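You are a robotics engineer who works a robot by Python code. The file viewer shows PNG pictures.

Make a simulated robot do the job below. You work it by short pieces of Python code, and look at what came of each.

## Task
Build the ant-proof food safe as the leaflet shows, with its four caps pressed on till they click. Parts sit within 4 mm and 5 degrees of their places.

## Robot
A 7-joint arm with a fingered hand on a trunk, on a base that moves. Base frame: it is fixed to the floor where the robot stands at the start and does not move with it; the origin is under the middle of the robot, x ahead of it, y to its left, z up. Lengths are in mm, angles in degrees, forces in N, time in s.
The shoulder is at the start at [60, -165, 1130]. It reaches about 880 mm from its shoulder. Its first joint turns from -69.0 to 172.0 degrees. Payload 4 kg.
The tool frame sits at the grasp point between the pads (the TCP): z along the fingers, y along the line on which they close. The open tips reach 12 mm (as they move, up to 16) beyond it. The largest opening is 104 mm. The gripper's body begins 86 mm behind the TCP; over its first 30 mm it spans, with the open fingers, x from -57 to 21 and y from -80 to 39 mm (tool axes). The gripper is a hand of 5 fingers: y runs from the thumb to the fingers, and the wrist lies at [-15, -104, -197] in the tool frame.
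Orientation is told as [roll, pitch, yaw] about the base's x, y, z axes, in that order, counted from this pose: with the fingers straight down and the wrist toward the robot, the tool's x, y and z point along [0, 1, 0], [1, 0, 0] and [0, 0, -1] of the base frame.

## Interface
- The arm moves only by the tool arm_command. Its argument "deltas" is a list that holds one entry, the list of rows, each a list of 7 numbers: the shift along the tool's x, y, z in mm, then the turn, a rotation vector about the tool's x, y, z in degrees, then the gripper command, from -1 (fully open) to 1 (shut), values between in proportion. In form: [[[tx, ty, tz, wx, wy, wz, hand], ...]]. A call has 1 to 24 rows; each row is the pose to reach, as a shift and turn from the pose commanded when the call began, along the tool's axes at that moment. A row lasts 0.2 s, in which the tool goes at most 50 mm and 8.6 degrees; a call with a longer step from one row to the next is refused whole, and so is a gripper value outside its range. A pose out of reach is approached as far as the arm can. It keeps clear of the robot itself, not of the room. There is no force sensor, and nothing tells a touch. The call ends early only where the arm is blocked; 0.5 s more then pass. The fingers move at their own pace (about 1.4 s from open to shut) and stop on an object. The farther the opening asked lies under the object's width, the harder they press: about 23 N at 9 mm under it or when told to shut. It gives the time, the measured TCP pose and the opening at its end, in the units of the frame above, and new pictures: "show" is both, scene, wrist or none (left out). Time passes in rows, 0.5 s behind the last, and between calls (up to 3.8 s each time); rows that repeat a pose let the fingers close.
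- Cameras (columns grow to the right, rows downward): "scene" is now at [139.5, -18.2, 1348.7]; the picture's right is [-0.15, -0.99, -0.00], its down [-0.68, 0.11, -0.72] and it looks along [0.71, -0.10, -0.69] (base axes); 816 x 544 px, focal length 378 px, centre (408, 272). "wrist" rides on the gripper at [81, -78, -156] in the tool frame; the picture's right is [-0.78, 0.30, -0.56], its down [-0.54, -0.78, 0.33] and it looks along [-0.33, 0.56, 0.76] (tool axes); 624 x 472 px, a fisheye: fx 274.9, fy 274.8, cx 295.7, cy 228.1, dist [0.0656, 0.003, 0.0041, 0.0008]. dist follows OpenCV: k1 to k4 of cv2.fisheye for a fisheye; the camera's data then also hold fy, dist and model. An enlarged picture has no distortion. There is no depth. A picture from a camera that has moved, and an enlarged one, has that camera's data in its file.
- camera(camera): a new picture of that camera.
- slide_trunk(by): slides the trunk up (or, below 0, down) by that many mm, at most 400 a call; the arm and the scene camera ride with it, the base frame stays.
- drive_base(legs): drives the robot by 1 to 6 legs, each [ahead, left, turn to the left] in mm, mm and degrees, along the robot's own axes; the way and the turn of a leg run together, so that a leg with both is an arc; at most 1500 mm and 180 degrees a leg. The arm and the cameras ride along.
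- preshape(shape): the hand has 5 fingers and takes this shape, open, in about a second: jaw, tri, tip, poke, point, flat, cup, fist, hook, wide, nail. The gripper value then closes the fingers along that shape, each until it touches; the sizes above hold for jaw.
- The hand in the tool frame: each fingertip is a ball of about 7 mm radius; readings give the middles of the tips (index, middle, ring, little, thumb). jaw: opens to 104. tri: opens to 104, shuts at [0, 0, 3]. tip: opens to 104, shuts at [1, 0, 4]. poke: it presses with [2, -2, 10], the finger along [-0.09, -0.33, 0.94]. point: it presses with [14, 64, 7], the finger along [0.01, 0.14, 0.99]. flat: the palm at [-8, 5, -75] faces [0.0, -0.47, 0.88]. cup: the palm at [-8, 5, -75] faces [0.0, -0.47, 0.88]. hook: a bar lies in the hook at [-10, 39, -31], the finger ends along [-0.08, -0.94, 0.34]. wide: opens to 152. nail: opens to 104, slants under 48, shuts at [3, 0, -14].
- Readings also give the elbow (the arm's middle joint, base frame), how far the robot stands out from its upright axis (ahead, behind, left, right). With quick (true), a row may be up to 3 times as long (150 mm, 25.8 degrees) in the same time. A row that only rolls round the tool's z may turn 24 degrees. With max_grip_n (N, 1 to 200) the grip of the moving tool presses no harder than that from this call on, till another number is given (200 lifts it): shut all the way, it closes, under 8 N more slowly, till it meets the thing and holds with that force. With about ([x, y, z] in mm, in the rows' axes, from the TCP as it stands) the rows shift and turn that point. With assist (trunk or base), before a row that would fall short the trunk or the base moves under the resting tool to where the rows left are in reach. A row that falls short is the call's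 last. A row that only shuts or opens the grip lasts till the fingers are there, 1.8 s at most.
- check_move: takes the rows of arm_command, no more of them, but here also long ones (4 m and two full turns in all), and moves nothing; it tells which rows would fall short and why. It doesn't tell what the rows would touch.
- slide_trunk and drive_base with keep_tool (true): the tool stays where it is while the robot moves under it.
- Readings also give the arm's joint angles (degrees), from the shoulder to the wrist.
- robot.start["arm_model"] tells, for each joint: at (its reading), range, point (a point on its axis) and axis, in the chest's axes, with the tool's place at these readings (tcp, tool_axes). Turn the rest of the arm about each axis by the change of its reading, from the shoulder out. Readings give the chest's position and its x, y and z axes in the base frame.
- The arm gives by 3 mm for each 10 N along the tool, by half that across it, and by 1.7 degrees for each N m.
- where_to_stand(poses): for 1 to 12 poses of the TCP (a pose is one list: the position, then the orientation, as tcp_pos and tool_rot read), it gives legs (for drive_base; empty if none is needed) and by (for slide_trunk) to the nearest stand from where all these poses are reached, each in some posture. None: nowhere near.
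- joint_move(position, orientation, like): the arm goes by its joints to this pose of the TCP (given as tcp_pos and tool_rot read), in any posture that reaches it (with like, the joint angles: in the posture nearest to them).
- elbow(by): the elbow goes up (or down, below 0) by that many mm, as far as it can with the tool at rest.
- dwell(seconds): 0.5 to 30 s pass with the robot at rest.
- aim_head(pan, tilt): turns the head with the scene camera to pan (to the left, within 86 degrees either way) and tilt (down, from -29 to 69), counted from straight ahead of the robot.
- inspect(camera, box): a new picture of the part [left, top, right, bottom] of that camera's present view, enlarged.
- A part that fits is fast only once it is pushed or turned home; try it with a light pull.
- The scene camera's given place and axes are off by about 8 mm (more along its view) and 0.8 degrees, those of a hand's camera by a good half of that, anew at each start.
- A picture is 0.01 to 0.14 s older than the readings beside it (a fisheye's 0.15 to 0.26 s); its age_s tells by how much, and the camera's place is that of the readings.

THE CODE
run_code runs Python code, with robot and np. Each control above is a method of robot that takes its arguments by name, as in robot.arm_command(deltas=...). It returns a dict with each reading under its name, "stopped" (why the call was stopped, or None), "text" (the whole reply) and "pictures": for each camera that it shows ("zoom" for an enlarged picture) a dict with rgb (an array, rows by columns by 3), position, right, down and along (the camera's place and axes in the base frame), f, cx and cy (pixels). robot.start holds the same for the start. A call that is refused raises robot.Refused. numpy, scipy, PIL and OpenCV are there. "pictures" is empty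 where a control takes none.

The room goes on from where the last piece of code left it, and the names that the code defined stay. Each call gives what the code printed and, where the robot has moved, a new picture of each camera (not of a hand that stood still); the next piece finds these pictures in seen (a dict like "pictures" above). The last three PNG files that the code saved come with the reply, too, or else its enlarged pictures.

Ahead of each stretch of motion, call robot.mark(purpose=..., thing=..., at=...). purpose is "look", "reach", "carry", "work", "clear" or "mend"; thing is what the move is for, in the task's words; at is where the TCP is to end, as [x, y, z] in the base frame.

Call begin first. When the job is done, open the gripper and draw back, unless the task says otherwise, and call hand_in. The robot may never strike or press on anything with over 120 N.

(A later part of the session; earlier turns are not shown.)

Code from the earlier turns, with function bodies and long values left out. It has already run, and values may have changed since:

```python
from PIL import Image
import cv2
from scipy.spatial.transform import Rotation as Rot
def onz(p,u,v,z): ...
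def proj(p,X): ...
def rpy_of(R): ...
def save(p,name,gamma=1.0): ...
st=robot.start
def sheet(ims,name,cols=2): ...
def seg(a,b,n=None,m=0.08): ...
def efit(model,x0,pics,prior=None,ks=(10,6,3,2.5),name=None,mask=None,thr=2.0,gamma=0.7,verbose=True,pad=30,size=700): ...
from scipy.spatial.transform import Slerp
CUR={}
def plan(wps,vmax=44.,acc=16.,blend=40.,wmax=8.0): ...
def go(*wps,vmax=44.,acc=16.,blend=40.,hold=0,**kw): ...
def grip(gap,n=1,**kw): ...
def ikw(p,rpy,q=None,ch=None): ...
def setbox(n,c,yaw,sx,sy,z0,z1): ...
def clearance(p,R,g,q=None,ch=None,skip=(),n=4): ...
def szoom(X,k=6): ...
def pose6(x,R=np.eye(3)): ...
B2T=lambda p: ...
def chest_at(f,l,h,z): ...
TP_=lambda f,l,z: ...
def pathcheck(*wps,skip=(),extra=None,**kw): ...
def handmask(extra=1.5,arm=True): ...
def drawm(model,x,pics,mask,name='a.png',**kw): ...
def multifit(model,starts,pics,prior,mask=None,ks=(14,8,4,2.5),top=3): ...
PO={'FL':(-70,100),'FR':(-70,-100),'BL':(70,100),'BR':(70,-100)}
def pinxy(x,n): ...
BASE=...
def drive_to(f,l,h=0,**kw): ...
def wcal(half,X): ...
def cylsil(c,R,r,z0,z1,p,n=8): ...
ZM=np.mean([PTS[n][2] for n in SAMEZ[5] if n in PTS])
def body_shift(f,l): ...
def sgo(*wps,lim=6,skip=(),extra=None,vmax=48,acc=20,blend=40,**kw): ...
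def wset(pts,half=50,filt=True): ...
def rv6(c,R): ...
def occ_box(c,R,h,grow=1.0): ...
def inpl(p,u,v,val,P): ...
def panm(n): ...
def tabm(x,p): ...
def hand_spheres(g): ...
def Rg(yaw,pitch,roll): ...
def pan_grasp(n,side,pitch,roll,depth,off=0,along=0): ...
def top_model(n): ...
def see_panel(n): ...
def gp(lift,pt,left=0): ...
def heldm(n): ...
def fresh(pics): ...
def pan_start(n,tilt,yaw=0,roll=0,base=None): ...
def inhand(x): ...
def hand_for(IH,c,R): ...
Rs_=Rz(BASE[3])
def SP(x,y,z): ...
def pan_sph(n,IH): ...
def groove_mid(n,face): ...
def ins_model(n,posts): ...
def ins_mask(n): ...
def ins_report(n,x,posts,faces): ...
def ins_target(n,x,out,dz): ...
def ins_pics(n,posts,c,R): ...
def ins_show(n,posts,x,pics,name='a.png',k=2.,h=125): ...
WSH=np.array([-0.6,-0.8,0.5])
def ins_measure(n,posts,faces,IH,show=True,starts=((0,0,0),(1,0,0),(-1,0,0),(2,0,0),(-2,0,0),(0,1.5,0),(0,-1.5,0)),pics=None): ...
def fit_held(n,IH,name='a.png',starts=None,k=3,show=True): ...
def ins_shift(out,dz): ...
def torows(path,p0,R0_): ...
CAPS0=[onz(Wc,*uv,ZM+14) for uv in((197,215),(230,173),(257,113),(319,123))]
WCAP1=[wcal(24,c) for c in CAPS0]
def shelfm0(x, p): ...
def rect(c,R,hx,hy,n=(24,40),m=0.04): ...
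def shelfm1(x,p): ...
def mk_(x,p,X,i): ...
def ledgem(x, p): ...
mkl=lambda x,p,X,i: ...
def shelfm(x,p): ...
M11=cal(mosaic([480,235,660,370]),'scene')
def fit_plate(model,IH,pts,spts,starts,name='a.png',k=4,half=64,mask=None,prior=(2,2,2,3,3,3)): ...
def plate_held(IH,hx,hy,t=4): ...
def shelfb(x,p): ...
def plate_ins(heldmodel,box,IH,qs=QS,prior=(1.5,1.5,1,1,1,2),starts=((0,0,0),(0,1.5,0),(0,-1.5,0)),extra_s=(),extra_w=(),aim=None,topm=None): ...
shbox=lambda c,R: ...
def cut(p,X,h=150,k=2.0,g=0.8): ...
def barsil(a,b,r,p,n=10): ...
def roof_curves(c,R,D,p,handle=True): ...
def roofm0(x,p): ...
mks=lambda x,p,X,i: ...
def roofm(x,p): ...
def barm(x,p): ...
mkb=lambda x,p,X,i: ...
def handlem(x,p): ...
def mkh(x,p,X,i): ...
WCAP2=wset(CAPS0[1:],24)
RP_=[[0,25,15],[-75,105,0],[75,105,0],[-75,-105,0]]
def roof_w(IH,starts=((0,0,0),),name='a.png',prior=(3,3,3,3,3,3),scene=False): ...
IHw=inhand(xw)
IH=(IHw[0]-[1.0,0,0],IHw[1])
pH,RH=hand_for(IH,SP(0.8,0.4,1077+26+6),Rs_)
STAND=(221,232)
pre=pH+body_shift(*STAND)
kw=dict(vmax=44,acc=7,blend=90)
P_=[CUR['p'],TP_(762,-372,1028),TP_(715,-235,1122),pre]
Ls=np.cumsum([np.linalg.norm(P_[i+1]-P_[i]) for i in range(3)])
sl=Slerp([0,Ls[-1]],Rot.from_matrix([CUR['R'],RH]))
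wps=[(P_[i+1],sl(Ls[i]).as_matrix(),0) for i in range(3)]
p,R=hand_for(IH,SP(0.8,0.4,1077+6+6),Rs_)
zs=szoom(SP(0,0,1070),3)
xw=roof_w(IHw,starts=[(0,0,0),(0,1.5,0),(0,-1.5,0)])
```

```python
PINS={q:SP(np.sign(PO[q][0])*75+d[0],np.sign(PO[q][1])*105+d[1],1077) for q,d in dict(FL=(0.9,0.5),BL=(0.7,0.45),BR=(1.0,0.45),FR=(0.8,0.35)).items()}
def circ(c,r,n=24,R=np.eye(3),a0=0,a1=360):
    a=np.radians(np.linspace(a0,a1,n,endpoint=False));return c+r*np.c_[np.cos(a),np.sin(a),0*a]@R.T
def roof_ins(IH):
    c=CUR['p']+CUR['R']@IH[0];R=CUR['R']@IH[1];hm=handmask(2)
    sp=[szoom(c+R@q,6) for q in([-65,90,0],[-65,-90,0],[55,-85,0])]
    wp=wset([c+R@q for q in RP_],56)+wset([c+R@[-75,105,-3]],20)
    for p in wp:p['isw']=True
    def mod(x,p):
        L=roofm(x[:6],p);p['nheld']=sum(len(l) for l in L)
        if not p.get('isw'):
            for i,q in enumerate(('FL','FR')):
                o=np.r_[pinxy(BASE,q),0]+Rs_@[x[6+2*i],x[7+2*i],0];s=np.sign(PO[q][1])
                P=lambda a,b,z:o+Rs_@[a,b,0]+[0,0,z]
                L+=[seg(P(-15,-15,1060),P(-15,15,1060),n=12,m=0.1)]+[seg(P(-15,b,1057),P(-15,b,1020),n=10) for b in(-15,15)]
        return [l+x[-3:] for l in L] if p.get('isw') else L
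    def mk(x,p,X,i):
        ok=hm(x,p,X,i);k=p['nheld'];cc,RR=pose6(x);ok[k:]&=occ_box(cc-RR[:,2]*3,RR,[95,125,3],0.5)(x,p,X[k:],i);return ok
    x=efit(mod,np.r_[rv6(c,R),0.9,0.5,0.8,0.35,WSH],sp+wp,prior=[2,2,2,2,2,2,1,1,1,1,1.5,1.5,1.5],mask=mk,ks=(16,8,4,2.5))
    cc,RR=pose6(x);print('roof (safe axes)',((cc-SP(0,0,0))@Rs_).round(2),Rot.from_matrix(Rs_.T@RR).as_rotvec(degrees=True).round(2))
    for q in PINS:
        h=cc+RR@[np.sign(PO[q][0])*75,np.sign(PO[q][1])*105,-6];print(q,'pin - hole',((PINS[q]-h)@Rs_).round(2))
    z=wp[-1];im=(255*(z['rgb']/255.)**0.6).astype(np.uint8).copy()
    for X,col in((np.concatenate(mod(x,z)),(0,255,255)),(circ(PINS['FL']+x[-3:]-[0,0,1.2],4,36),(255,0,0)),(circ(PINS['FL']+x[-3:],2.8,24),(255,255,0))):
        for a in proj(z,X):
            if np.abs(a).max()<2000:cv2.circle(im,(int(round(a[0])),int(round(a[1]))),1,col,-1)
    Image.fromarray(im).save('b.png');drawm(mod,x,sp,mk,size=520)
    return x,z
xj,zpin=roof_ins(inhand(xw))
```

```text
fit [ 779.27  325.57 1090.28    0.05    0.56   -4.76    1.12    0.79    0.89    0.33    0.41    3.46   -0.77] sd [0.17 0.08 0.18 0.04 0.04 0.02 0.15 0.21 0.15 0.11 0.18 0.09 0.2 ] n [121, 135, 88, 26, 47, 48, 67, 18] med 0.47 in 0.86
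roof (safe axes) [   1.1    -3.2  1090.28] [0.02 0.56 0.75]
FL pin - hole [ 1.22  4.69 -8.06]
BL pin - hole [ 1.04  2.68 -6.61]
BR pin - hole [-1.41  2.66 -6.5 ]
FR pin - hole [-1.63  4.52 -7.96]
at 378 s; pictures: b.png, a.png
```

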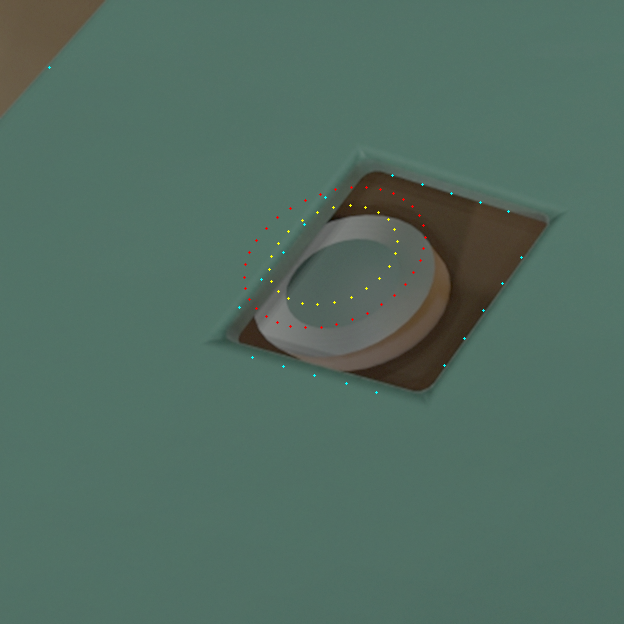

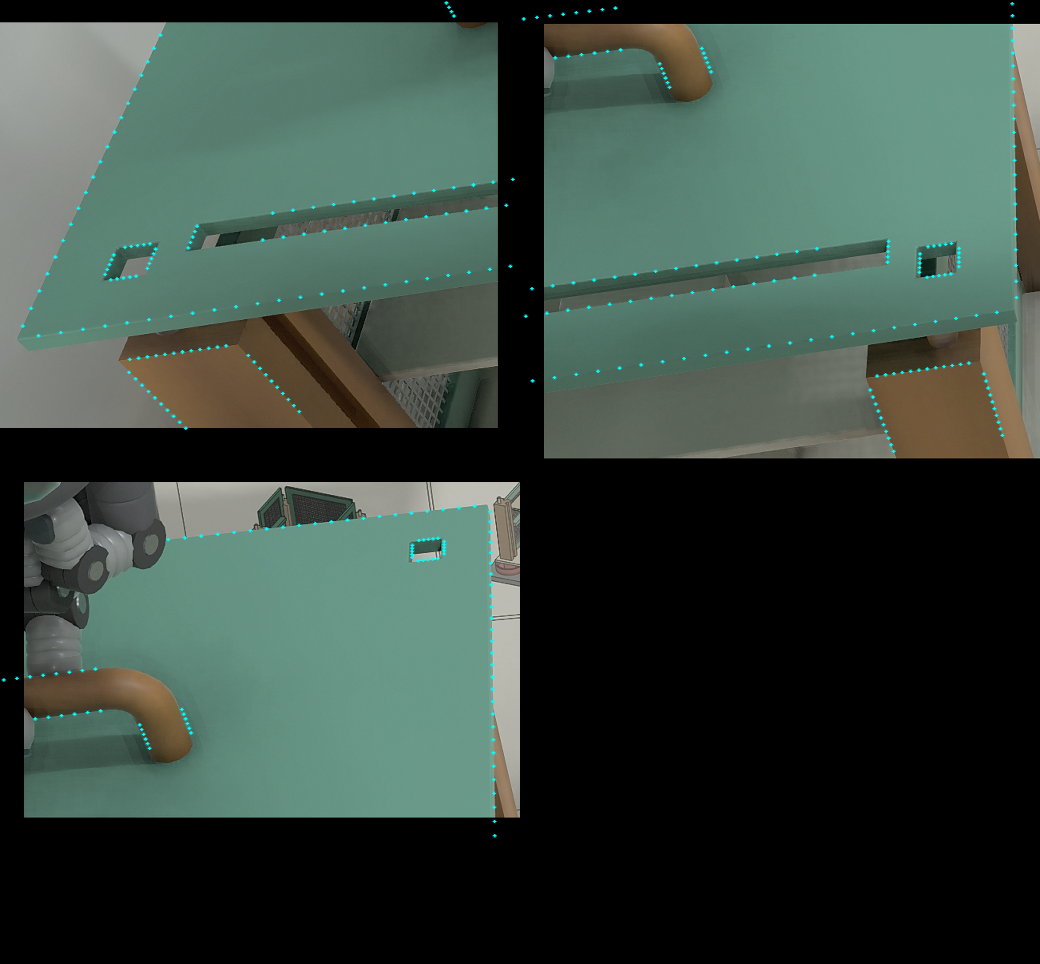

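```python
xc=xj.copy();xc[:3]+=Rs_@[0.3,0.7,0]
IH=inhand(xc)
p,R=hand_for(IH,SP(0.85,0.45,1077+3.5+6),Rs_);print((p-CUR['p']).round(2))
go((p,R,0),vmax=2.5,acc=2,hold=5,contact=True)
xw=roof_w(IHw,starts=[(0,0,0),(0,1.5,0),(0,-1.5,0)],name=None)
xj,zpin=roof_ins(inhand(xw))
```

```text
[-0.5   3.02 -3.78]
rows 8 t 379.5 at [ 780.   331.3 1113.8] [ 0.1 -5.4 -9.2] dev [ 0.6 -2.1 -0. ] [ 0.12 -0.07 -0.02] gap 7.8 q [ 109   -1 -101   95   65  -84  102]
[1.17, 1.17, 1.17]
fit [ 779.38  331.95 1085.6     0.14   -0.18   -5.46] sd [0.04 0.05 0.1  0.11 0.12 0.02] n [26, 47, 49, 66] med 0.32 in 0.8
bar in tool [ 0.4 -1.   2. ] change [-0.2 -0.8 -0.1] [0.25 0.48 0.62] world [-5.46 -0.18  0.14]
fit [ 778.37  329.04 1086.96    0.15   -0.17   -5.45    1.13    0.7     0.87    0.26    1.03    2.88   -1.31] sd [0.17 0.08 0.19 0.04 0.05 0.02 0.14 0.2  0.15 0.11 0.18 0.09 0.21] n [121, 124, 78, 25, 48, 49, 67, 17] med 0.39 in 0.88
roof (safe axes) [  -0.13    0.17 1086.96] [ 0.16 -0.17  0.06]
FL pin - hole [ 1.11  0.39 -4.04]
BL pin - hole [ 0.91  0.19 -4.47]
BR pin - hole [ 1.    0.19 -3.89]
FR pin - hole [ 0.8   0.24 -3.45]
at 380 s; pictures: scene, wrist, b.png, a.png
```

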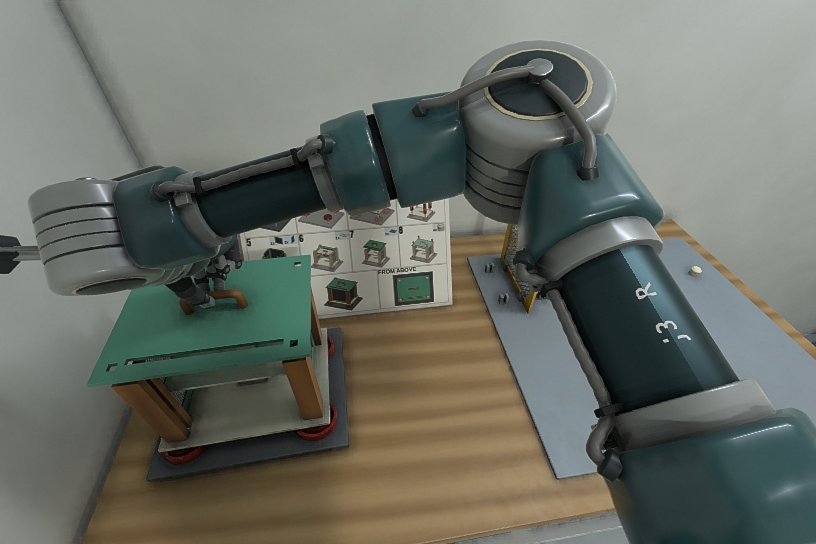

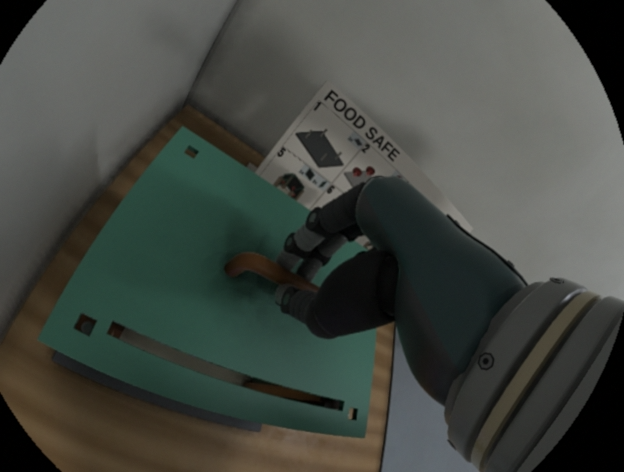

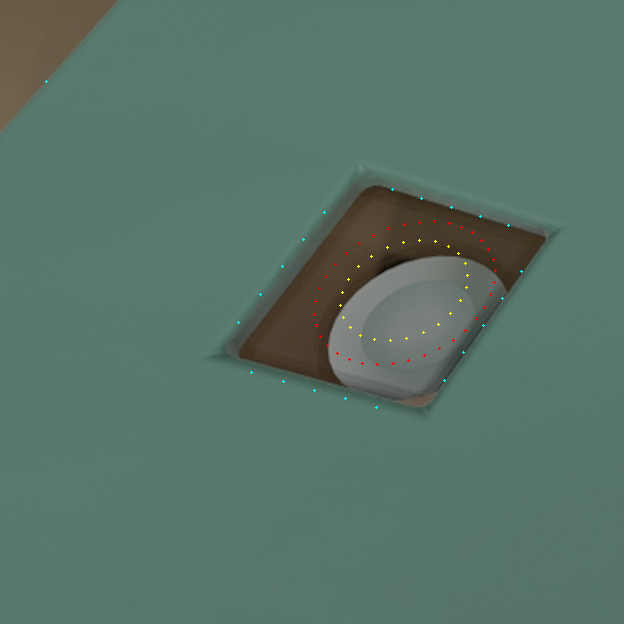

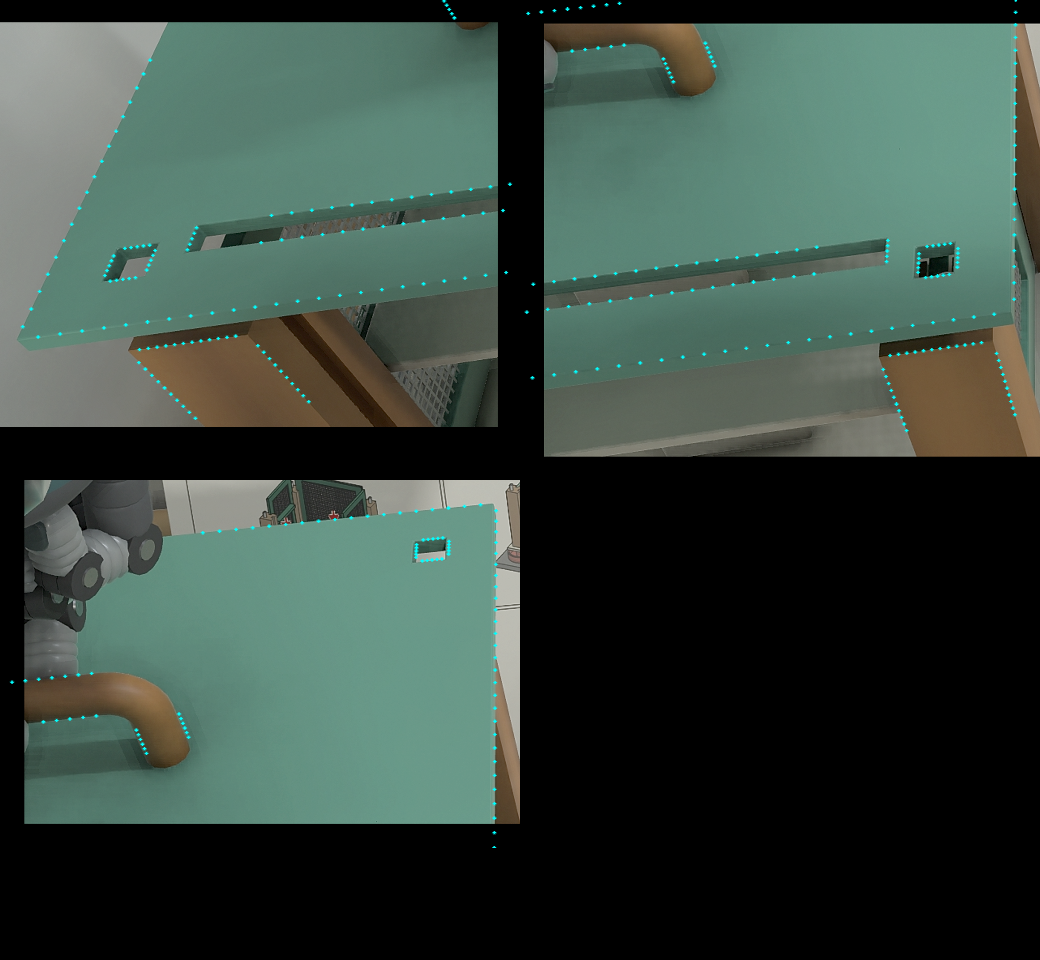

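```python
d=Rs_@[-0.3,-0.95,0];p0=CUR['p'].copy()
go((p0+d+[0,0,-0.8],None,0),(p0+d+[0,0,-10],None,0),vmax=2,acc=2,blend=0.4,hold=2,contact=True)
xw=roof_w(IHw,starts=[(0,0,0),(0,1.5,0),(0,-1.5,0)],name=None)
c,R=pose6(xw)
zw=[wcal(20,c+R@[a*75,b*105,-3]) for a,b in((-1,1),(1,1),(-1,-1))];zs=[szoom(c+R@[a*75,b*105,0],6) for a,b in((-1,1),(-1,-1),(1,-1))]
sheet([cut(z,c+R@[a*75,b*105,-3],230,0.9,0.6) for z,(a,b) in zip(zw,((-1,1),(1,1),(-1,-1)))]+[cut(z,c+R@[a*75,b*105,-3],69,3,0.6) for z,(a,b) in zip(zs,((-1,1),(-1,-1),(1,-1)))],'a.png',cols=3)
```

```text
rows 8 t 381.4 at [ 779.6  330.4 1103.8] [ 0.1 -5.4 -9.2] dev [ 0.1 -1.5 -1.1] [ 0.11 -0.06  0.16] gap 7.8 q [ 108   -1 -102   96   64  -84  103]
[1.16, 1.16, 1.16]
fit [ 778.97  331.06 1075.52    0.2    -0.16   -5.49] sd [0.04 0.05 0.11 0.12 0.12 0.02] n [26, 50, 48, 63] med 0.43 in 0.8
bar in tool [ 0.4 -1.   2.1] change [-0.2 -0.8 -0. ] [0.32 0.51 0.59] world [-5.49 -0.15  0.21]
at 381 s; pictures: scene, wrist, a.png
```

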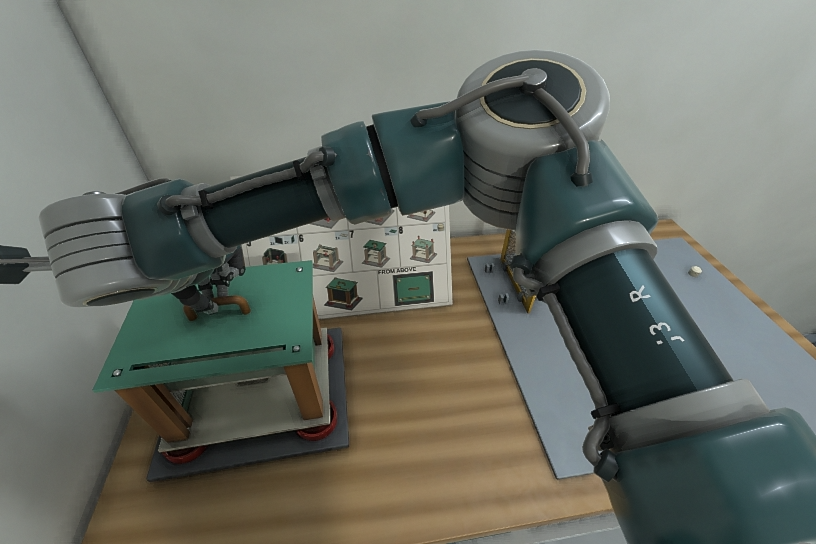

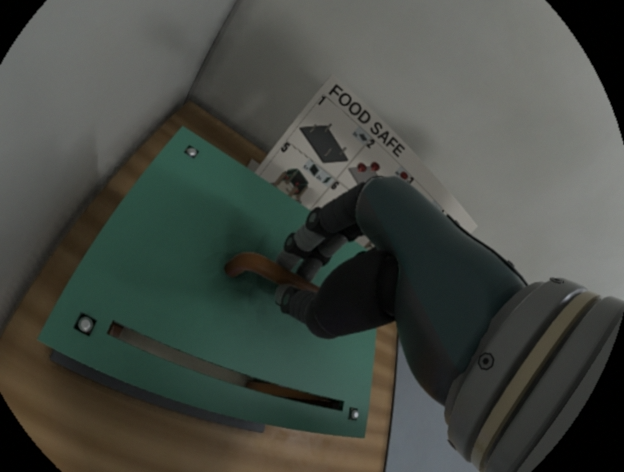

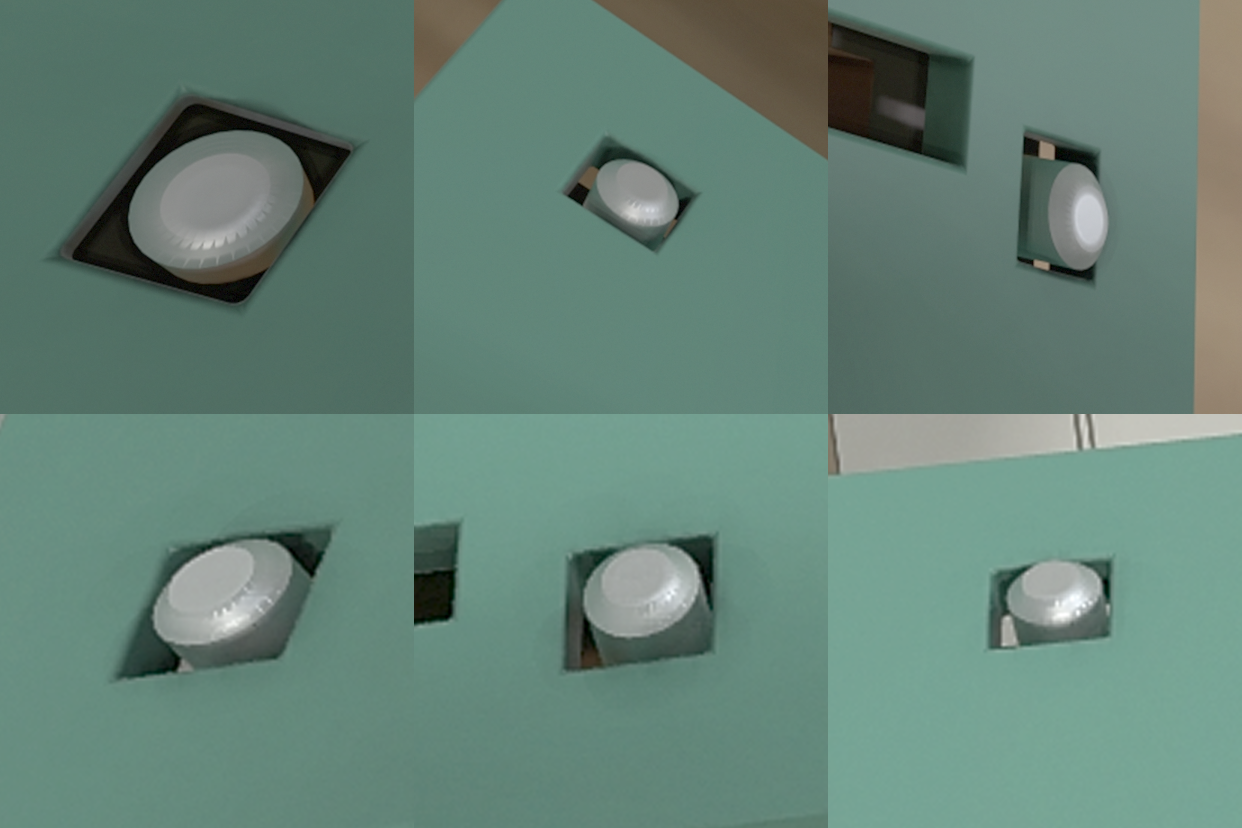

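```python
p0=CUR['p'].copy()
go((p0+Rs_@[0,-0.4,-10.2],None,0),vmax=3.5,acc=3,hold=2,contact=True)
xw=roof_w(IHw,starts=[(0,0,0)],name=None)
xs=efit(roofm,xw,[szoom(SP(*q,1066),6) for q in([-65,90],[-65,-90],[55,-85])],prior=[3]*6,mask=handmask(2),ks=(16,8,4,2.5));print(((xs[:3]-SP(0,0,0))@Rs_).round(2))
zs=szoom(SP(-30,0,1050),3);save(zs,'b.png')
```

```text
rows 6 t 382.7 at [ 779.6  330.  1093.6] [ 0.1 -5.4 -9.2] dev [-1.  -0.8  1.4] [ 0.2  -0.12  0.1 ] gap 7.8 q [ 107   -1 -102   96   63  -83  104]
[1.12]
fit [ 778.75  330.76 1065.68    0.      0.16   -6.04] sd [0.04 0.05 0.1  0.12 0.11 0.02] n [26, 53, 47, 61] med 0.4 in 0.8
bar in tool [ 0.6 -1.   1.7] change [-0.1 -1.  -0.4] [0.1  0.82 0.05] world [-6.04  0.16 -0.01]
fit [ 777.02  328.11 1068.39   -0.24    0.16   -6.22] sd [0.27 0.12 0.28 0.09 0.1  0.06] n [85, 104, 71] med 0.35 in 0.82
[  -1.38   -0.89 1068.39]
at 383 s; pictures: scene, wrist, b.png
```

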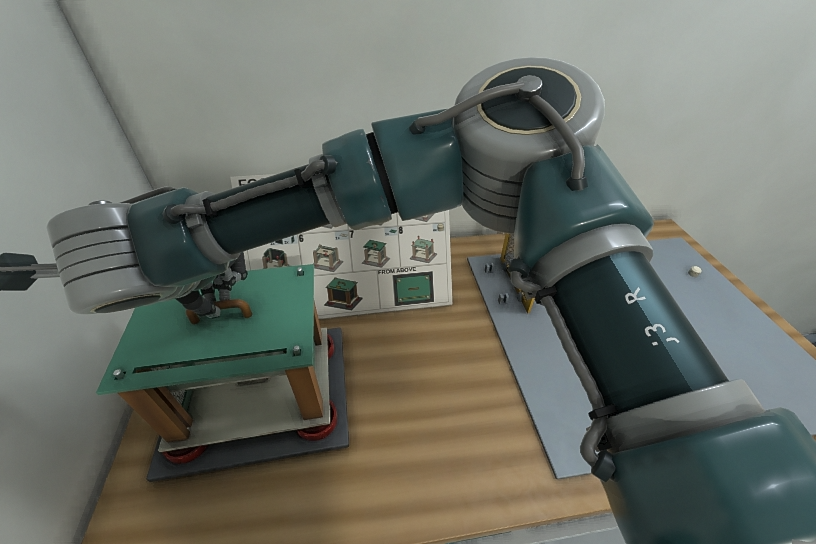

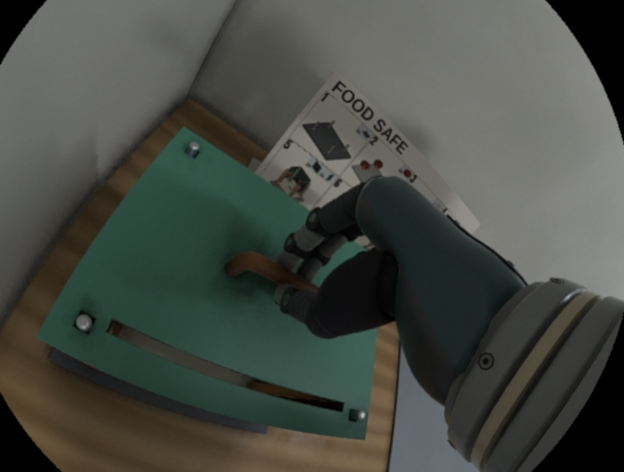

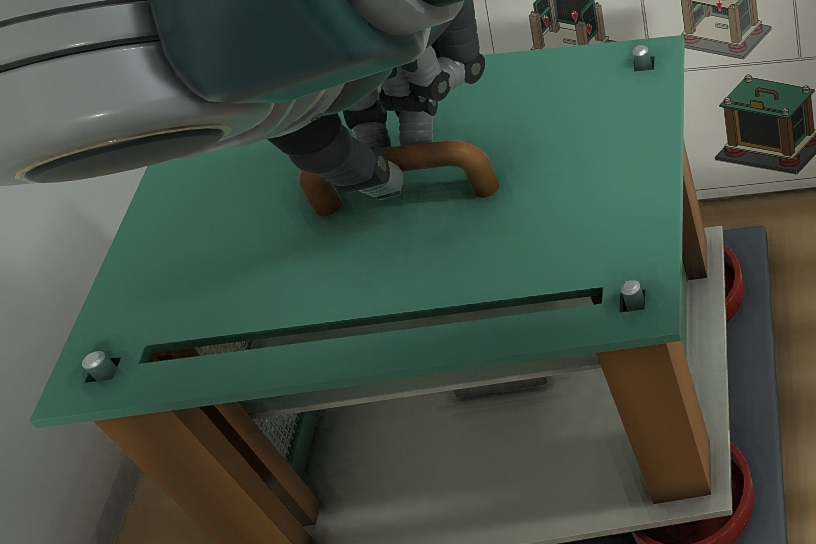

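```python
def cap_curves(c,R,D,p,foot=True):
    r,h1,r2,h2=D;v=R.T@(p['position']-c);a=np.degrees(np.arctan2(v[1],v[0]))
    L=cylsil(c,R,r,1.5,h1-1.5,p,n=8)+[circ(c+R@[0,0,h2],r2,24,R)]
    el=np.degrees(np.arctan2(v[2]-h1,np.hypot(v[0],v[1])))
    L.append(circ(c+R@[0,0,h1],r,28,R) if el>np.degrees(np.arctan2(h2-h1,r-r2))+5 else circ(c+R@[0,0,h1],r,20,R,a-115,a+120))
    if foot:L.append(circ(c+R@[0,0,0.6],r,14,R,a-70,a+80))
    return L
def capsm(x,p):
    i=p['cap'];return cap_curves(np.r_[x[4+2*i:6+2*i],ZM+0.4],np.eye(3),x[:4],p)
pics=[]
def sub(M,X,i,h=110):
    u,v=proj(M,X);u=int(u);v=int(v);u0=max(u-h,0);v0=max(v-h,0);q=dict(M,rgb=M['rgb'][v0:v+h,u0:u+h].copy(),cx=M['cx']-u0,cy=M['cy']-v0,cap=i);q.pop('vis',None);return q
for i in range(4):pics+=[sub(M11,CAPS0[i],i),sub(WCAP1[i],CAPS0[i],i,200)]
for i in(1,2,3):pics.append(sub(WCAP2[i-1],CAPS0[i],i,300))
x0=np.r_[11,15,6.5,19,np.concatenate([onz(M11,*proj(M11,CAPS0[i]),ZM+12)[:2] for i in range(4)])]
ims=[]
for p in pics:
    im=(255*(p['rgb']/255.)**0.7).astype(np.uint8).copy()
    for a in proj(p,np.concatenate(capsm(x0,p))):cv2.circle(im,(int(a[0]),int(a[1])),1,(255,0,0),-1)
    ims.append(cv2.resize(im,(330,330)))
sheet(ims,'a.png',cols=4)
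```

```text
at 383 s; pictures: a.png
```

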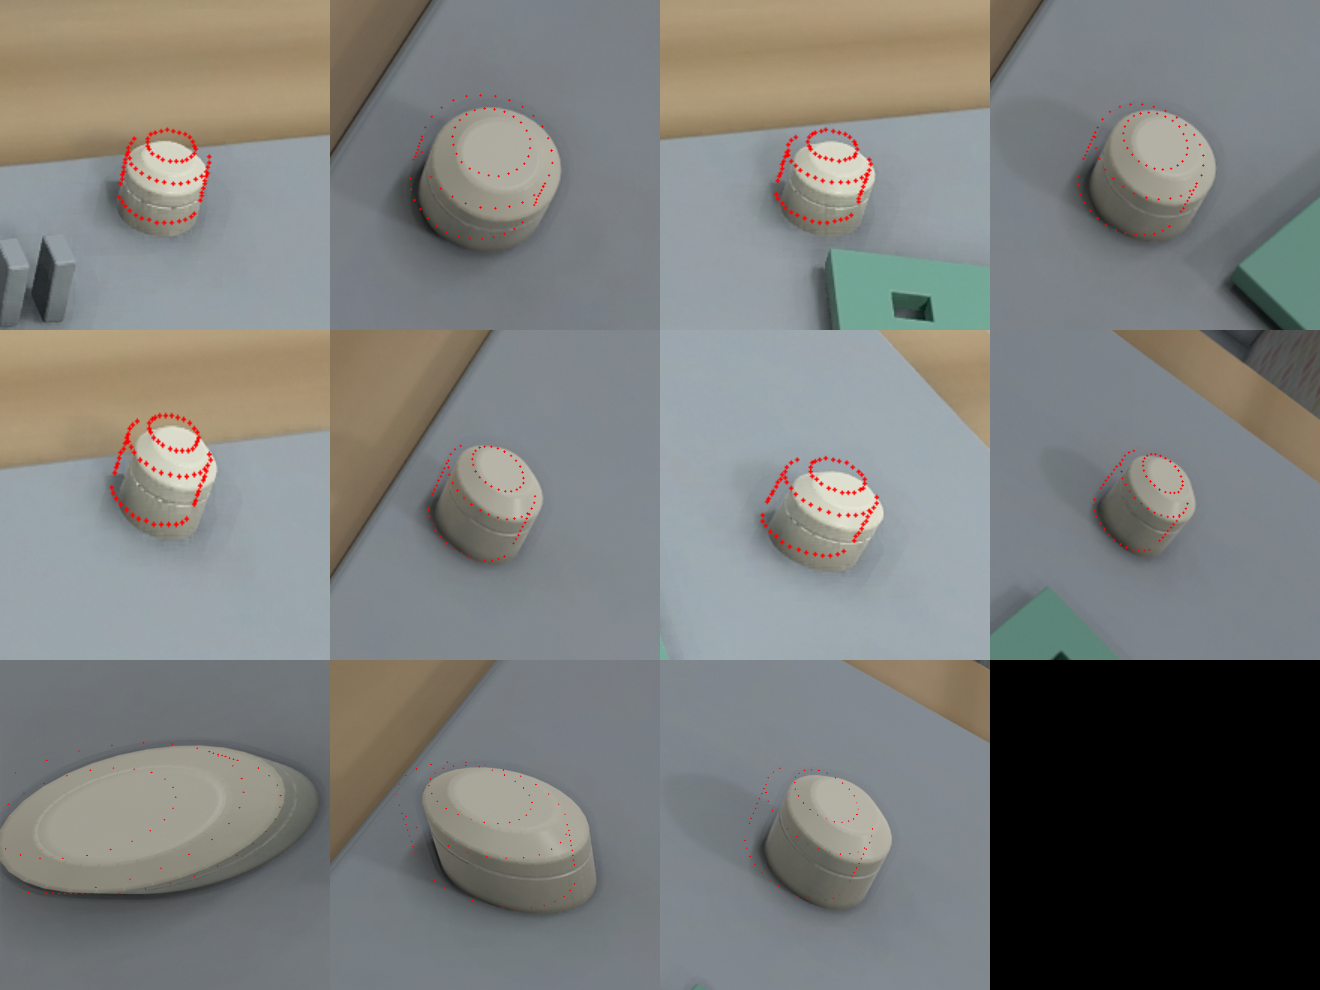

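```python
CD=np.array([10.8,15,6.3,19.])
def cap1(x,p):return cap_curves(np.r_[x[:2],ZM+0.4],np.eye(3),CD,p)
import io,contextlib
def quiet(f,*a,**k):
    with contextlib.redirect_stdout(io.StringIO()):return f(*a,**k)
XY=[]
for p in pics:
    c0=x0[4+2*p['cap']:6+2*p['cap']]
    XY.append(quiet(multifit,cap1,[c0+[dx,dy] for dx in(-4,-2,0,2) for dy in(-4,-2,0,2)],[p],[4,4],ks=(8,4,2.5)))
for j,p in enumerate(pics):p['j']=j
def capsm2(x,p):j=p['j'];return cap_curves(np.r_[x[4+2*j:6+2*j],ZM+0.4],np.eye(3),x[:4],p)
xc=efit(capsm2,np.r_[CD,np.concatenate(XY)],pics,prior=[1,2,1,2]+[2]*22,ks=(6,4,2.5),verbose=False);print(xc[:4].round(2))
for j,p in enumerate(pics):print(p['cap'],xc[4+2*j:6+2*j].round(1),B2T(xc[4+2*j:6+2*j]).round(1))
ims=[]
for p in pics:
    im=(255*(p['rgb']/255.)**0.7).astype(np.uint8).copy();k=400/max(im.shape[:2]);im=cv2.resize(im,None,fx=k,fy=k);im=np.pad(im,((0,400-im.shape[0]),(0,400-im.shape[1]),(0,0)))
    for a in proj(p,np.concatenate(capsm2(xc,p))):cv2.circle(im,(int(round((a[0]+.5)*k-.5)),int(round((a[1]+.5)*k-.5))),1,(255,0,0),-1)
    ims.append(im)
sheet(ims,'a.png',cols=4)
```

```text
[10.96 15.56  6.52 19.62]
0 [ 975.2 -384.2] [1014.3 -264.2]
0 [ 977.7 -385.6] [1017.  -265.2]
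1 [ 953.7 -468.2] [1003.1 -350.1]
1 [ 956.3 -469.7] [1005.9 -351.2]
2 [ 950.9 -613.9] [1017.8 -495.1]
2 [ 953.8 -615.4] [1020.9 -496.2]
3 [ 828.5 -674.5] [ 903.6 -570. ]
3 [ 831.4 -676.4] [ 906.7 -571.5]
1 [ 955.  -469.5] [1004.6 -351.2]
2 [ 952.4 -615.5] [1019.5 -496.5]
3 [ 829.6 -677.1] [ 905.  -572.4]
at 383 s; pictures: a.png
```

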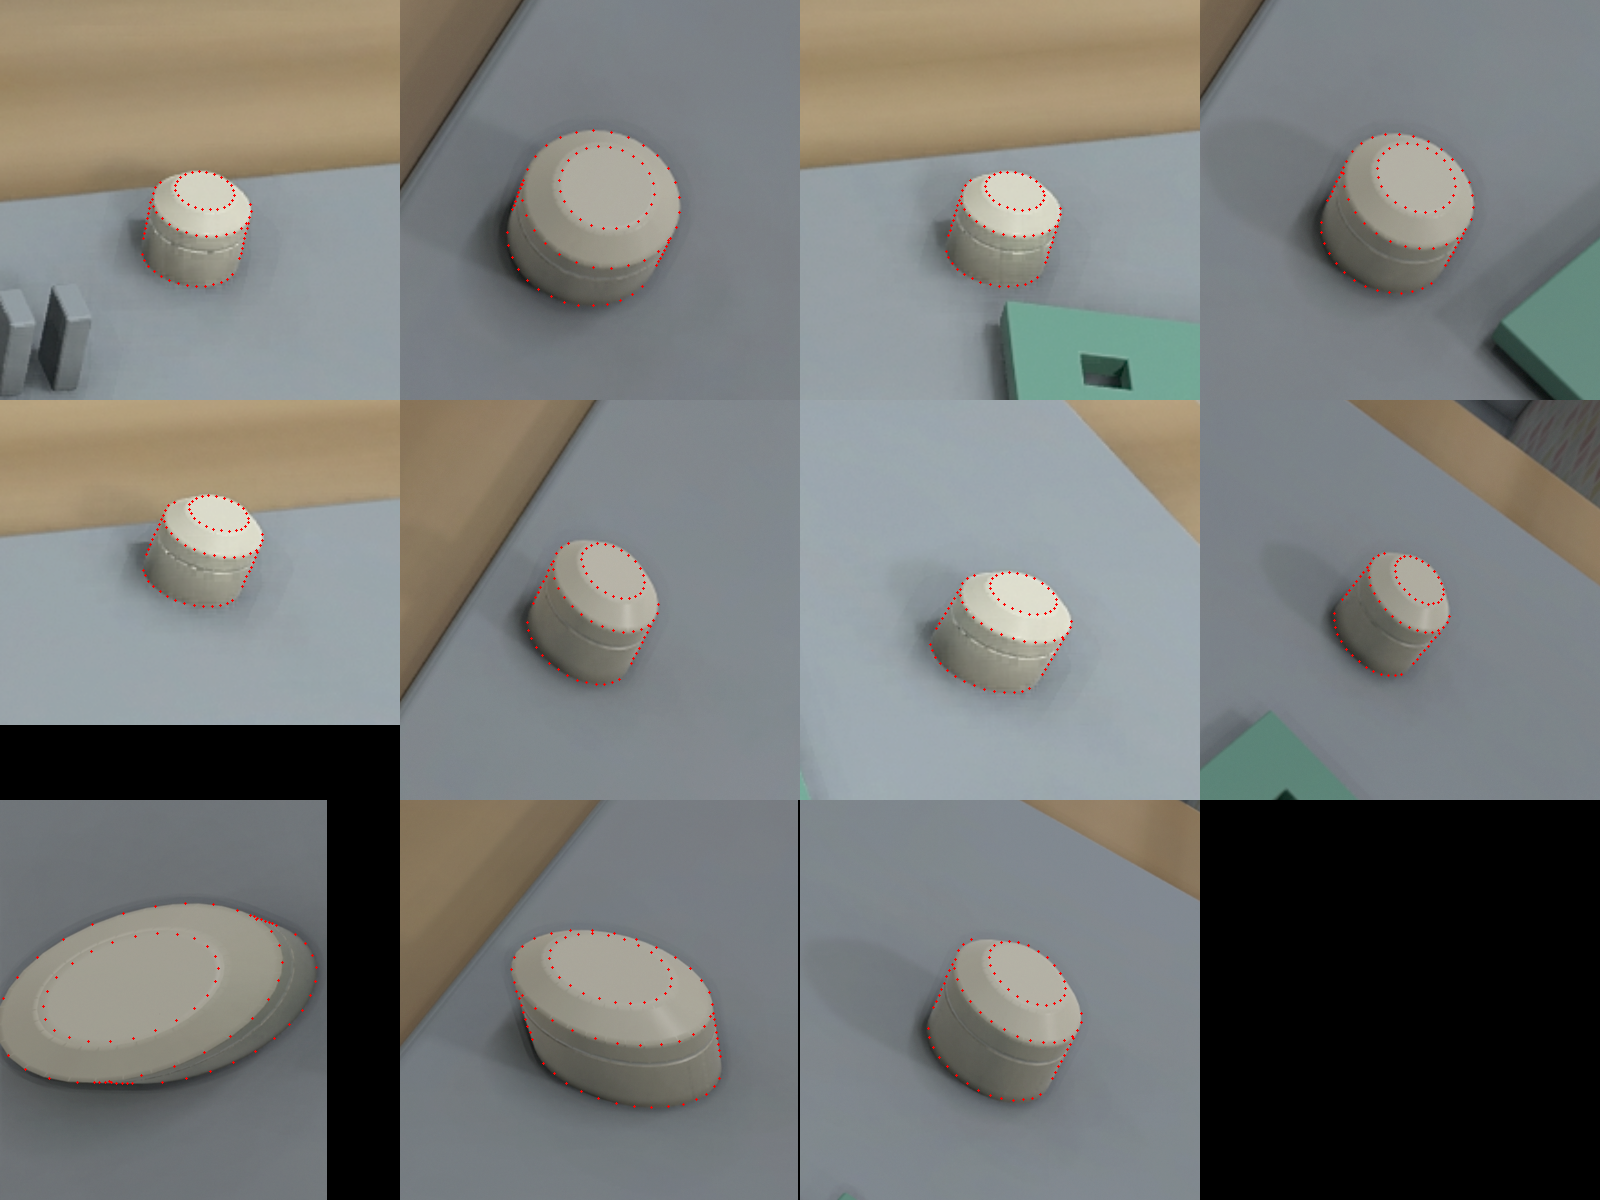

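```python
CD=np.array([10.96,15.6,6.5,19.65])
CAPXY=[np.array(a) for a in([975.9,-384.7],[954.6,-469.0],[951.8,-614.7],[829.3,-675.6])]
setbox('Sroof',SP(0,0,0),BASE[3],190,250,1060,1066.5);setbox('Shandle',SP(0,0,0),BASE[3],12,82,1066,1099)
for z in(1130,1170):
  for i,ls in((0,(-50,0,50,90)),(1,(-150,-100,-50,0)),(2,(-300,-250,-200,-150)),(3,(-200,-150,-100,-50))):
    for l in ls:
        ch=chest_at(221,l,0,z);o,C=ch;sh=o+C@[59.5,-161,0];az=np.degrees(np.arctan2(*(CAPXY[i]-sh[:2])[::-1]));yw=az-8 if i else -7
        R=Rg(yw,-3.5,0);p=np.r_[CAPXY[i],ZM+14.5];q,e,er,el=ikw(p,R,ch=ch,q=[80,25,-90,50,80,-70,30])
        print(z,i,l,round(yw),q.round(),round(e,1),round((o+C@el)[2]),clearance(p,R,34,q=q,ch=ch,n=1))
for z in(1130,1170):
  for n,ls in(('FR',(0,50,100)),('BR',(0,50,100)),('FL',(200,250,300)),('BL',(200,250,300))):
    for l in ls:
        ch=chest_at(221,l,0,z);o,C=ch
        print(z,n,l,[(yw,)+(lambda a:(a[0].round().astype(int).tolist(),round(a[1])))(ikw(PINS[n]+[0,0,15],Rg(yw,-3.5,0),ch=ch,q=[100,0,-90,70,80,-80,30])) for yw in(30,60)])
```

```text
1130 0 -50 -7 [ 73.  26. -61.  45.  53. -55.  18.] 0.0 1051 [(32.9, 'tab', 'h[84, -84, -164]')]
1130 0 0 -7 [ 73.  28. -57.  41.  56. -54.  10.] 0.0 1052 [(32.9, 'tab', 'h[84, -84, -164]')]
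1130 0 50 -7 [ 74.  28. -52.  33.  58. -53.  -1.] 0.0 1057 [(32.9, 'tab', 'h[84, -84, -164]')]
1130 0 90 -7 [ 76.  26. -45.  22.  58. -52. -13.] 0.1 1069 [(32.9, 'tab', 'h[84, -84, -164]')]
1130 1 -150 -18 [ 74.  26. -66.  52.  44. -60.  39.] 0.0 1052 [(82.7, 'wallB', 'h[-9, 50, -34]')]
1130 1 -100 -22 [ 73.  29. -64.  50.  44. -60.  38.] 0.0 1052 [(84.0, 'wallB', 'h[-9, 50, -34]')]
1130 1 -50 -26 [ 73.  31. -62.  46.  44. -59.  36.] 0.0 1054 [(85.6, 'wallB', 'h[-9, 50, -34]')]
1130 1 0 -30 [ 73.  31. -58.  40.  44. -57.  32.] 0.0 1056 [(87.2, 'wallB', 'h[-9, 50, -34]')]
1130 2 -300 -18 [ 75.  22. -65.  45.  45. -58.  35.] 0.0 1056 [(67.8, 'wallB', 'h[-9, 50, -34]')]
1130 2 -250 -21 [ 75.  25. -63.  43.  44. -58.  34.] 0.0 1056 [(69.1, 'wallB', 'h[-9, 50, -34]')]
1130 2 -200 -25 [ 75.  26. -60.  38.  44. -57.  31.] 0.0 1058 [(70.6, 'wallB', 'h[-9, 50, -34]')]
1130 2 -150 -29 [ 75.  26. -56.  31.  43. -55.  27.] 0.0 1064 [(72.2, 'wallB', 'h[-9, 50, -34]')]
1130 3 -200 -34 [ 69.  53. -68.  76.  46. -65.  53.] 0.0 1060 [(188.7, 'wallB', 'h[-9, 50, -34]')]
1130 3 -150 -38 [ 68.  55. -66.  70.  46. -63.  50.] 0.0 1060 [(190.8, 'wallB', 'h[-9, 50, -34]')]
1130 3 -100 -41 [ 70.  55. -67.  63.  48. -61.  48.] 0.0 1066 [(191.9, 'wallB', 'h[9, 39, -34]')]
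1130 3 -50 -45 [ 69.  54. -63.  54.  49. -59.  42.] 0.0 1064 [(192.8, 'wallB', 'h[9, 39, -34]')]
1170 0 -50 -7 [ 70.  24. -59.  42.  51. -51.  17.] 0.0 1072 [(32.9, 'tab', 'h[84, -84, -164]')]
1170 0 0 -7 [ 70.  26. -56.  37.  55. -50.   8.] 0.0 1075 [(32.9, 'tab', 'h[84, -84, -164]')]
1170 0 50 -7 [ 71.  26. -50.  29.  58. -49.  -4.] 0.0 1082 [(32.9, 'tab', 'h[84, -84, -164]')]
1170 0 90 -7 [ 75.  22. -40.  13.  56. -46. -19.] 0.4 1104 [(32.9, 'tab', 'h[84, -84, -164]')]
1170 1 -150 -18 [ 70.  25. -63.  49.  41. -57.  38.] 0.0 1069 [(82.7, 'wallB', 'h[-9, 50, -34]')]
1170 1 -100 -22 [ 69.  27. -62.  47.  41. -56.  37.] 0.0 1071 [(84.0, 'wallB', 'h[-9, 50, -34]')]
1170 1 -50 -26 [ 70.  29. -63.  43.  44. -54.  36.] 0.0 1078 [(85.6, 'wallB', 'h[-9, 50, -34]')]
1170 1 0 -30 [ 70.  29. -55.  36.  41. -53.  31.] 0.0 1077 [(87.2, 'wallB', 'h[-9, 50, -34]')]
1170 2 -300 -18 [ 71.  21. -63.  42.  42. -55.  35.] 0.0 1075 [(67.8, 'wallB', 'h[-9, 50, -34]')]
1170 2 -250 -21 [ 71.  23. -61.  39.  42. -54.  33.] 0.0 1077 [(69.1, 'wallB', 'h[-9, 50, -34]')]
1170 2 -200 -25 [ 72.  25. -61.  35.  44. -52.  31.] 0.0 1083 [(70.6, 'wallB', 'h[-9, 50, -34]')]
1170 2 -150 -29 [ 74.  24. -58.  26.  45. -49.  27.] 0.0 1092 [(72.2, 'wallB', 'h[-9, 50, -34]')]
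1170 3 -200 -34 [ 63.  52. -65.  74.  42. -62.  54.] 0.0 1077 [(188.7, 'wallB', 'h[-9, 50, -34]')]
1170 3 -150 -38 [ 64.  53. -65.  68.  44. -59.  52.] 0.0 1083 [(190.8, 'wallB', 'h[-9, 50, -34]')]
1170 3 -100 -41 [ 64.  53. -63.  61.  45. -57.  48.] 0.0 1084 [(191.9, 'wallB', 'h[9, 39, -34]')]
1170 3 -50 -45 [ 65.  52. -61.  51.  47. -55.  43.] 0.0 1086 [(192.8, 'wallB', 'h[9, 39, -34]')]
1130 FR 0 [(30, [115, -9, -87, 85, 79, -70, 63], 0), (60, [107, -4, -82, 82, 90, -61, 25], 0)]
1130 FR 50 [(30, [114, 0, -87, 94, 78, -71, 65], 0), (60, [105, 4, -80, 91, 89, -63, 25], 0)]
1130 FR 100 [(30, [114, 8, -86, 103, 78, -71, 65], 0), (60, [103, 12, -78, 98, 89, -64, 25], 0)]
1130 BR 0 [(30, [106, -16, -85, 49, 80, -66, 33], 0), (60, [103, -17, -78, 38, 99, -64, -11], 0)]
1130 BR 50 [(30, [105, -6, -84, 62, 79, -67, 36], 0), (60, [101, -6, -77, 52, 96, -65, -7], 0)]
1130 BR 100 [(30, [104, 2, -83, 72, 78, -68, 37], 0), (60, [99, 2, -76, 62, 95, -67, -6], 0)]
1130 FL 200 [(30, [115, -11, -87, 83, 79, -70, 64], 0), (60, [107, -6, -82, 81, 90, -61, 25], 0)]
1130 FL 250 [(30, [115, -2, -87, 93, 79, -71, 65], 0), (60, [106, 2, -81, 90, 89, -62, 26], 0)]
1130 FL 300 [(30, [114, 6, -87, 102, 79, -71, 66], 0), (60, [104, 10, -79, 98, 89, -64, 26], 0)]
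1130 BL 200 [(30, [106, -18, -85, 48, 80, -65, 34], 0), (60, [103, -18, -79, 37, 99, -64, -11], 0)]
1130 BL 250 [(30, [106, -8, -84, 62, 79, -67, 37], 0), (60, [101, -8, -78, 52, 96, -65, -6], 0)]
1130 BL 300 [(30, [105, 1, -84, 72, 78, -68, 38], 0), (60, [99, 1, -76, 62, 95, -66, -5], 0)]
1170 FR 0 [(30, [110, -9, -89, 87, 73, -70, 66], 0), (60, [102, -4, -84, 85, 84, -59, 27], 0)]
1170 FR 50 [(30, [109, 0, -89, 97, 72, -70, 68], 0), (60, [100, 4, -82, 94, 84, -61, 27], 0)]
1170 FR 100 [(30, [109, 8, -88, 105, 72, -70, 68], 0), (60, [99, 12, -80, 101, 84, -62, 26], 0)]
1170 BR 0 [(30, [101, -15, -85, 53, 75, -64, 36], 0), (60, [98, -15, -80, 43, 96, -61, -9], 0)]
1170 BR 50 [(30, [101, -5, -85, 66, 74, -65, 39], 0), (60, [96, -5, -78, 56, 93, -62, -6], 0)]
1170 BR 100 [(30, [100, 3, -84, 75, 73, -66, 39], 0), (60, [95, 3, -76, 66, 92, -64, -5], 0)]
1170 FL 200 [(30, [110, -11, -89, 86, 73, -70, 67], 0), (60, [103, -6, -84, 84, 84, -59, 28], 0)]
1170 FL 250 [(30, [110, -2, -89, 96, 73, -70, 68], 0), (60, [101, 3, -82, 93, 83, -61, 28], 0)]
1170 FL 300 [(30, [110, 6, -89, 105, 73, -71, 69], 0), (60, [99, 11, -81, 101, 84, -62, 28], 0)]
1170 BL 200 [(30, [102, -17, -86, 52, 75, -64, 37], 0), (60, [99, -16, -80, 42, 96, -61, -9], 0)]
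1170 BL 250 [(30, [101, -7, -85, 65, 74, -65, 40], 0), (60, [97, -6, -79, 56, 93, -62, -5], 0)]
1170 BL 300 [(30, [100, 2, -84, 75, 73, -66, 40], 0), (60, [95, 2, -77, 66, 92, -64, -3], 0)]
at 383 s; pictures: none, as the robot has not moved
```

```python
p0=CUR['p'].copy()
robot.mark(purpose='clear',thing='roof',at=(p0+[0,-60,50]).round(0).tolist())
grip(30,contact=True);print(st['finger_gap'])
wps=[(p0+[0,0,34],None,32,16),(p0+[0,-70,52],Rg(-14,-3.5,0),34)]
sgo(*wps,blend=16,vmax=30,acc=12,skip=('Shandle',))
ZSAFE2=szoom(SP(0,0,1050),3);save(ZSAFE2,'b.png')
WS=[wcal(30,PINS[q]) for q in('FL','BL')]
```

```text
rows 1 t 384.4 at [ 779.6  330.  1093.6] [ 0.1 -5.4 -9.2] dev [ 0.1 -1.2 -0.4] [ 0.22 -0.03  0.03] gap 30.1 q [ 107   -1 -102   96   63  -83  104]
30.1
closest (23.3, 'Sroof', 'h[0, -22, 3]', 0) | 7 rows every row is in reach
rows 7 t 386.2 at [ 778.9  258.2 1145.4] [  0.1  -3.5 -13.9] dev [-1.1 -3.  -0.4] [ 0.1  -0.01  0.09] gap 34.3 q [ 112   10 -100  102   70  -86  100]
at 386 s; pictures: scene, wrist, b.png
```

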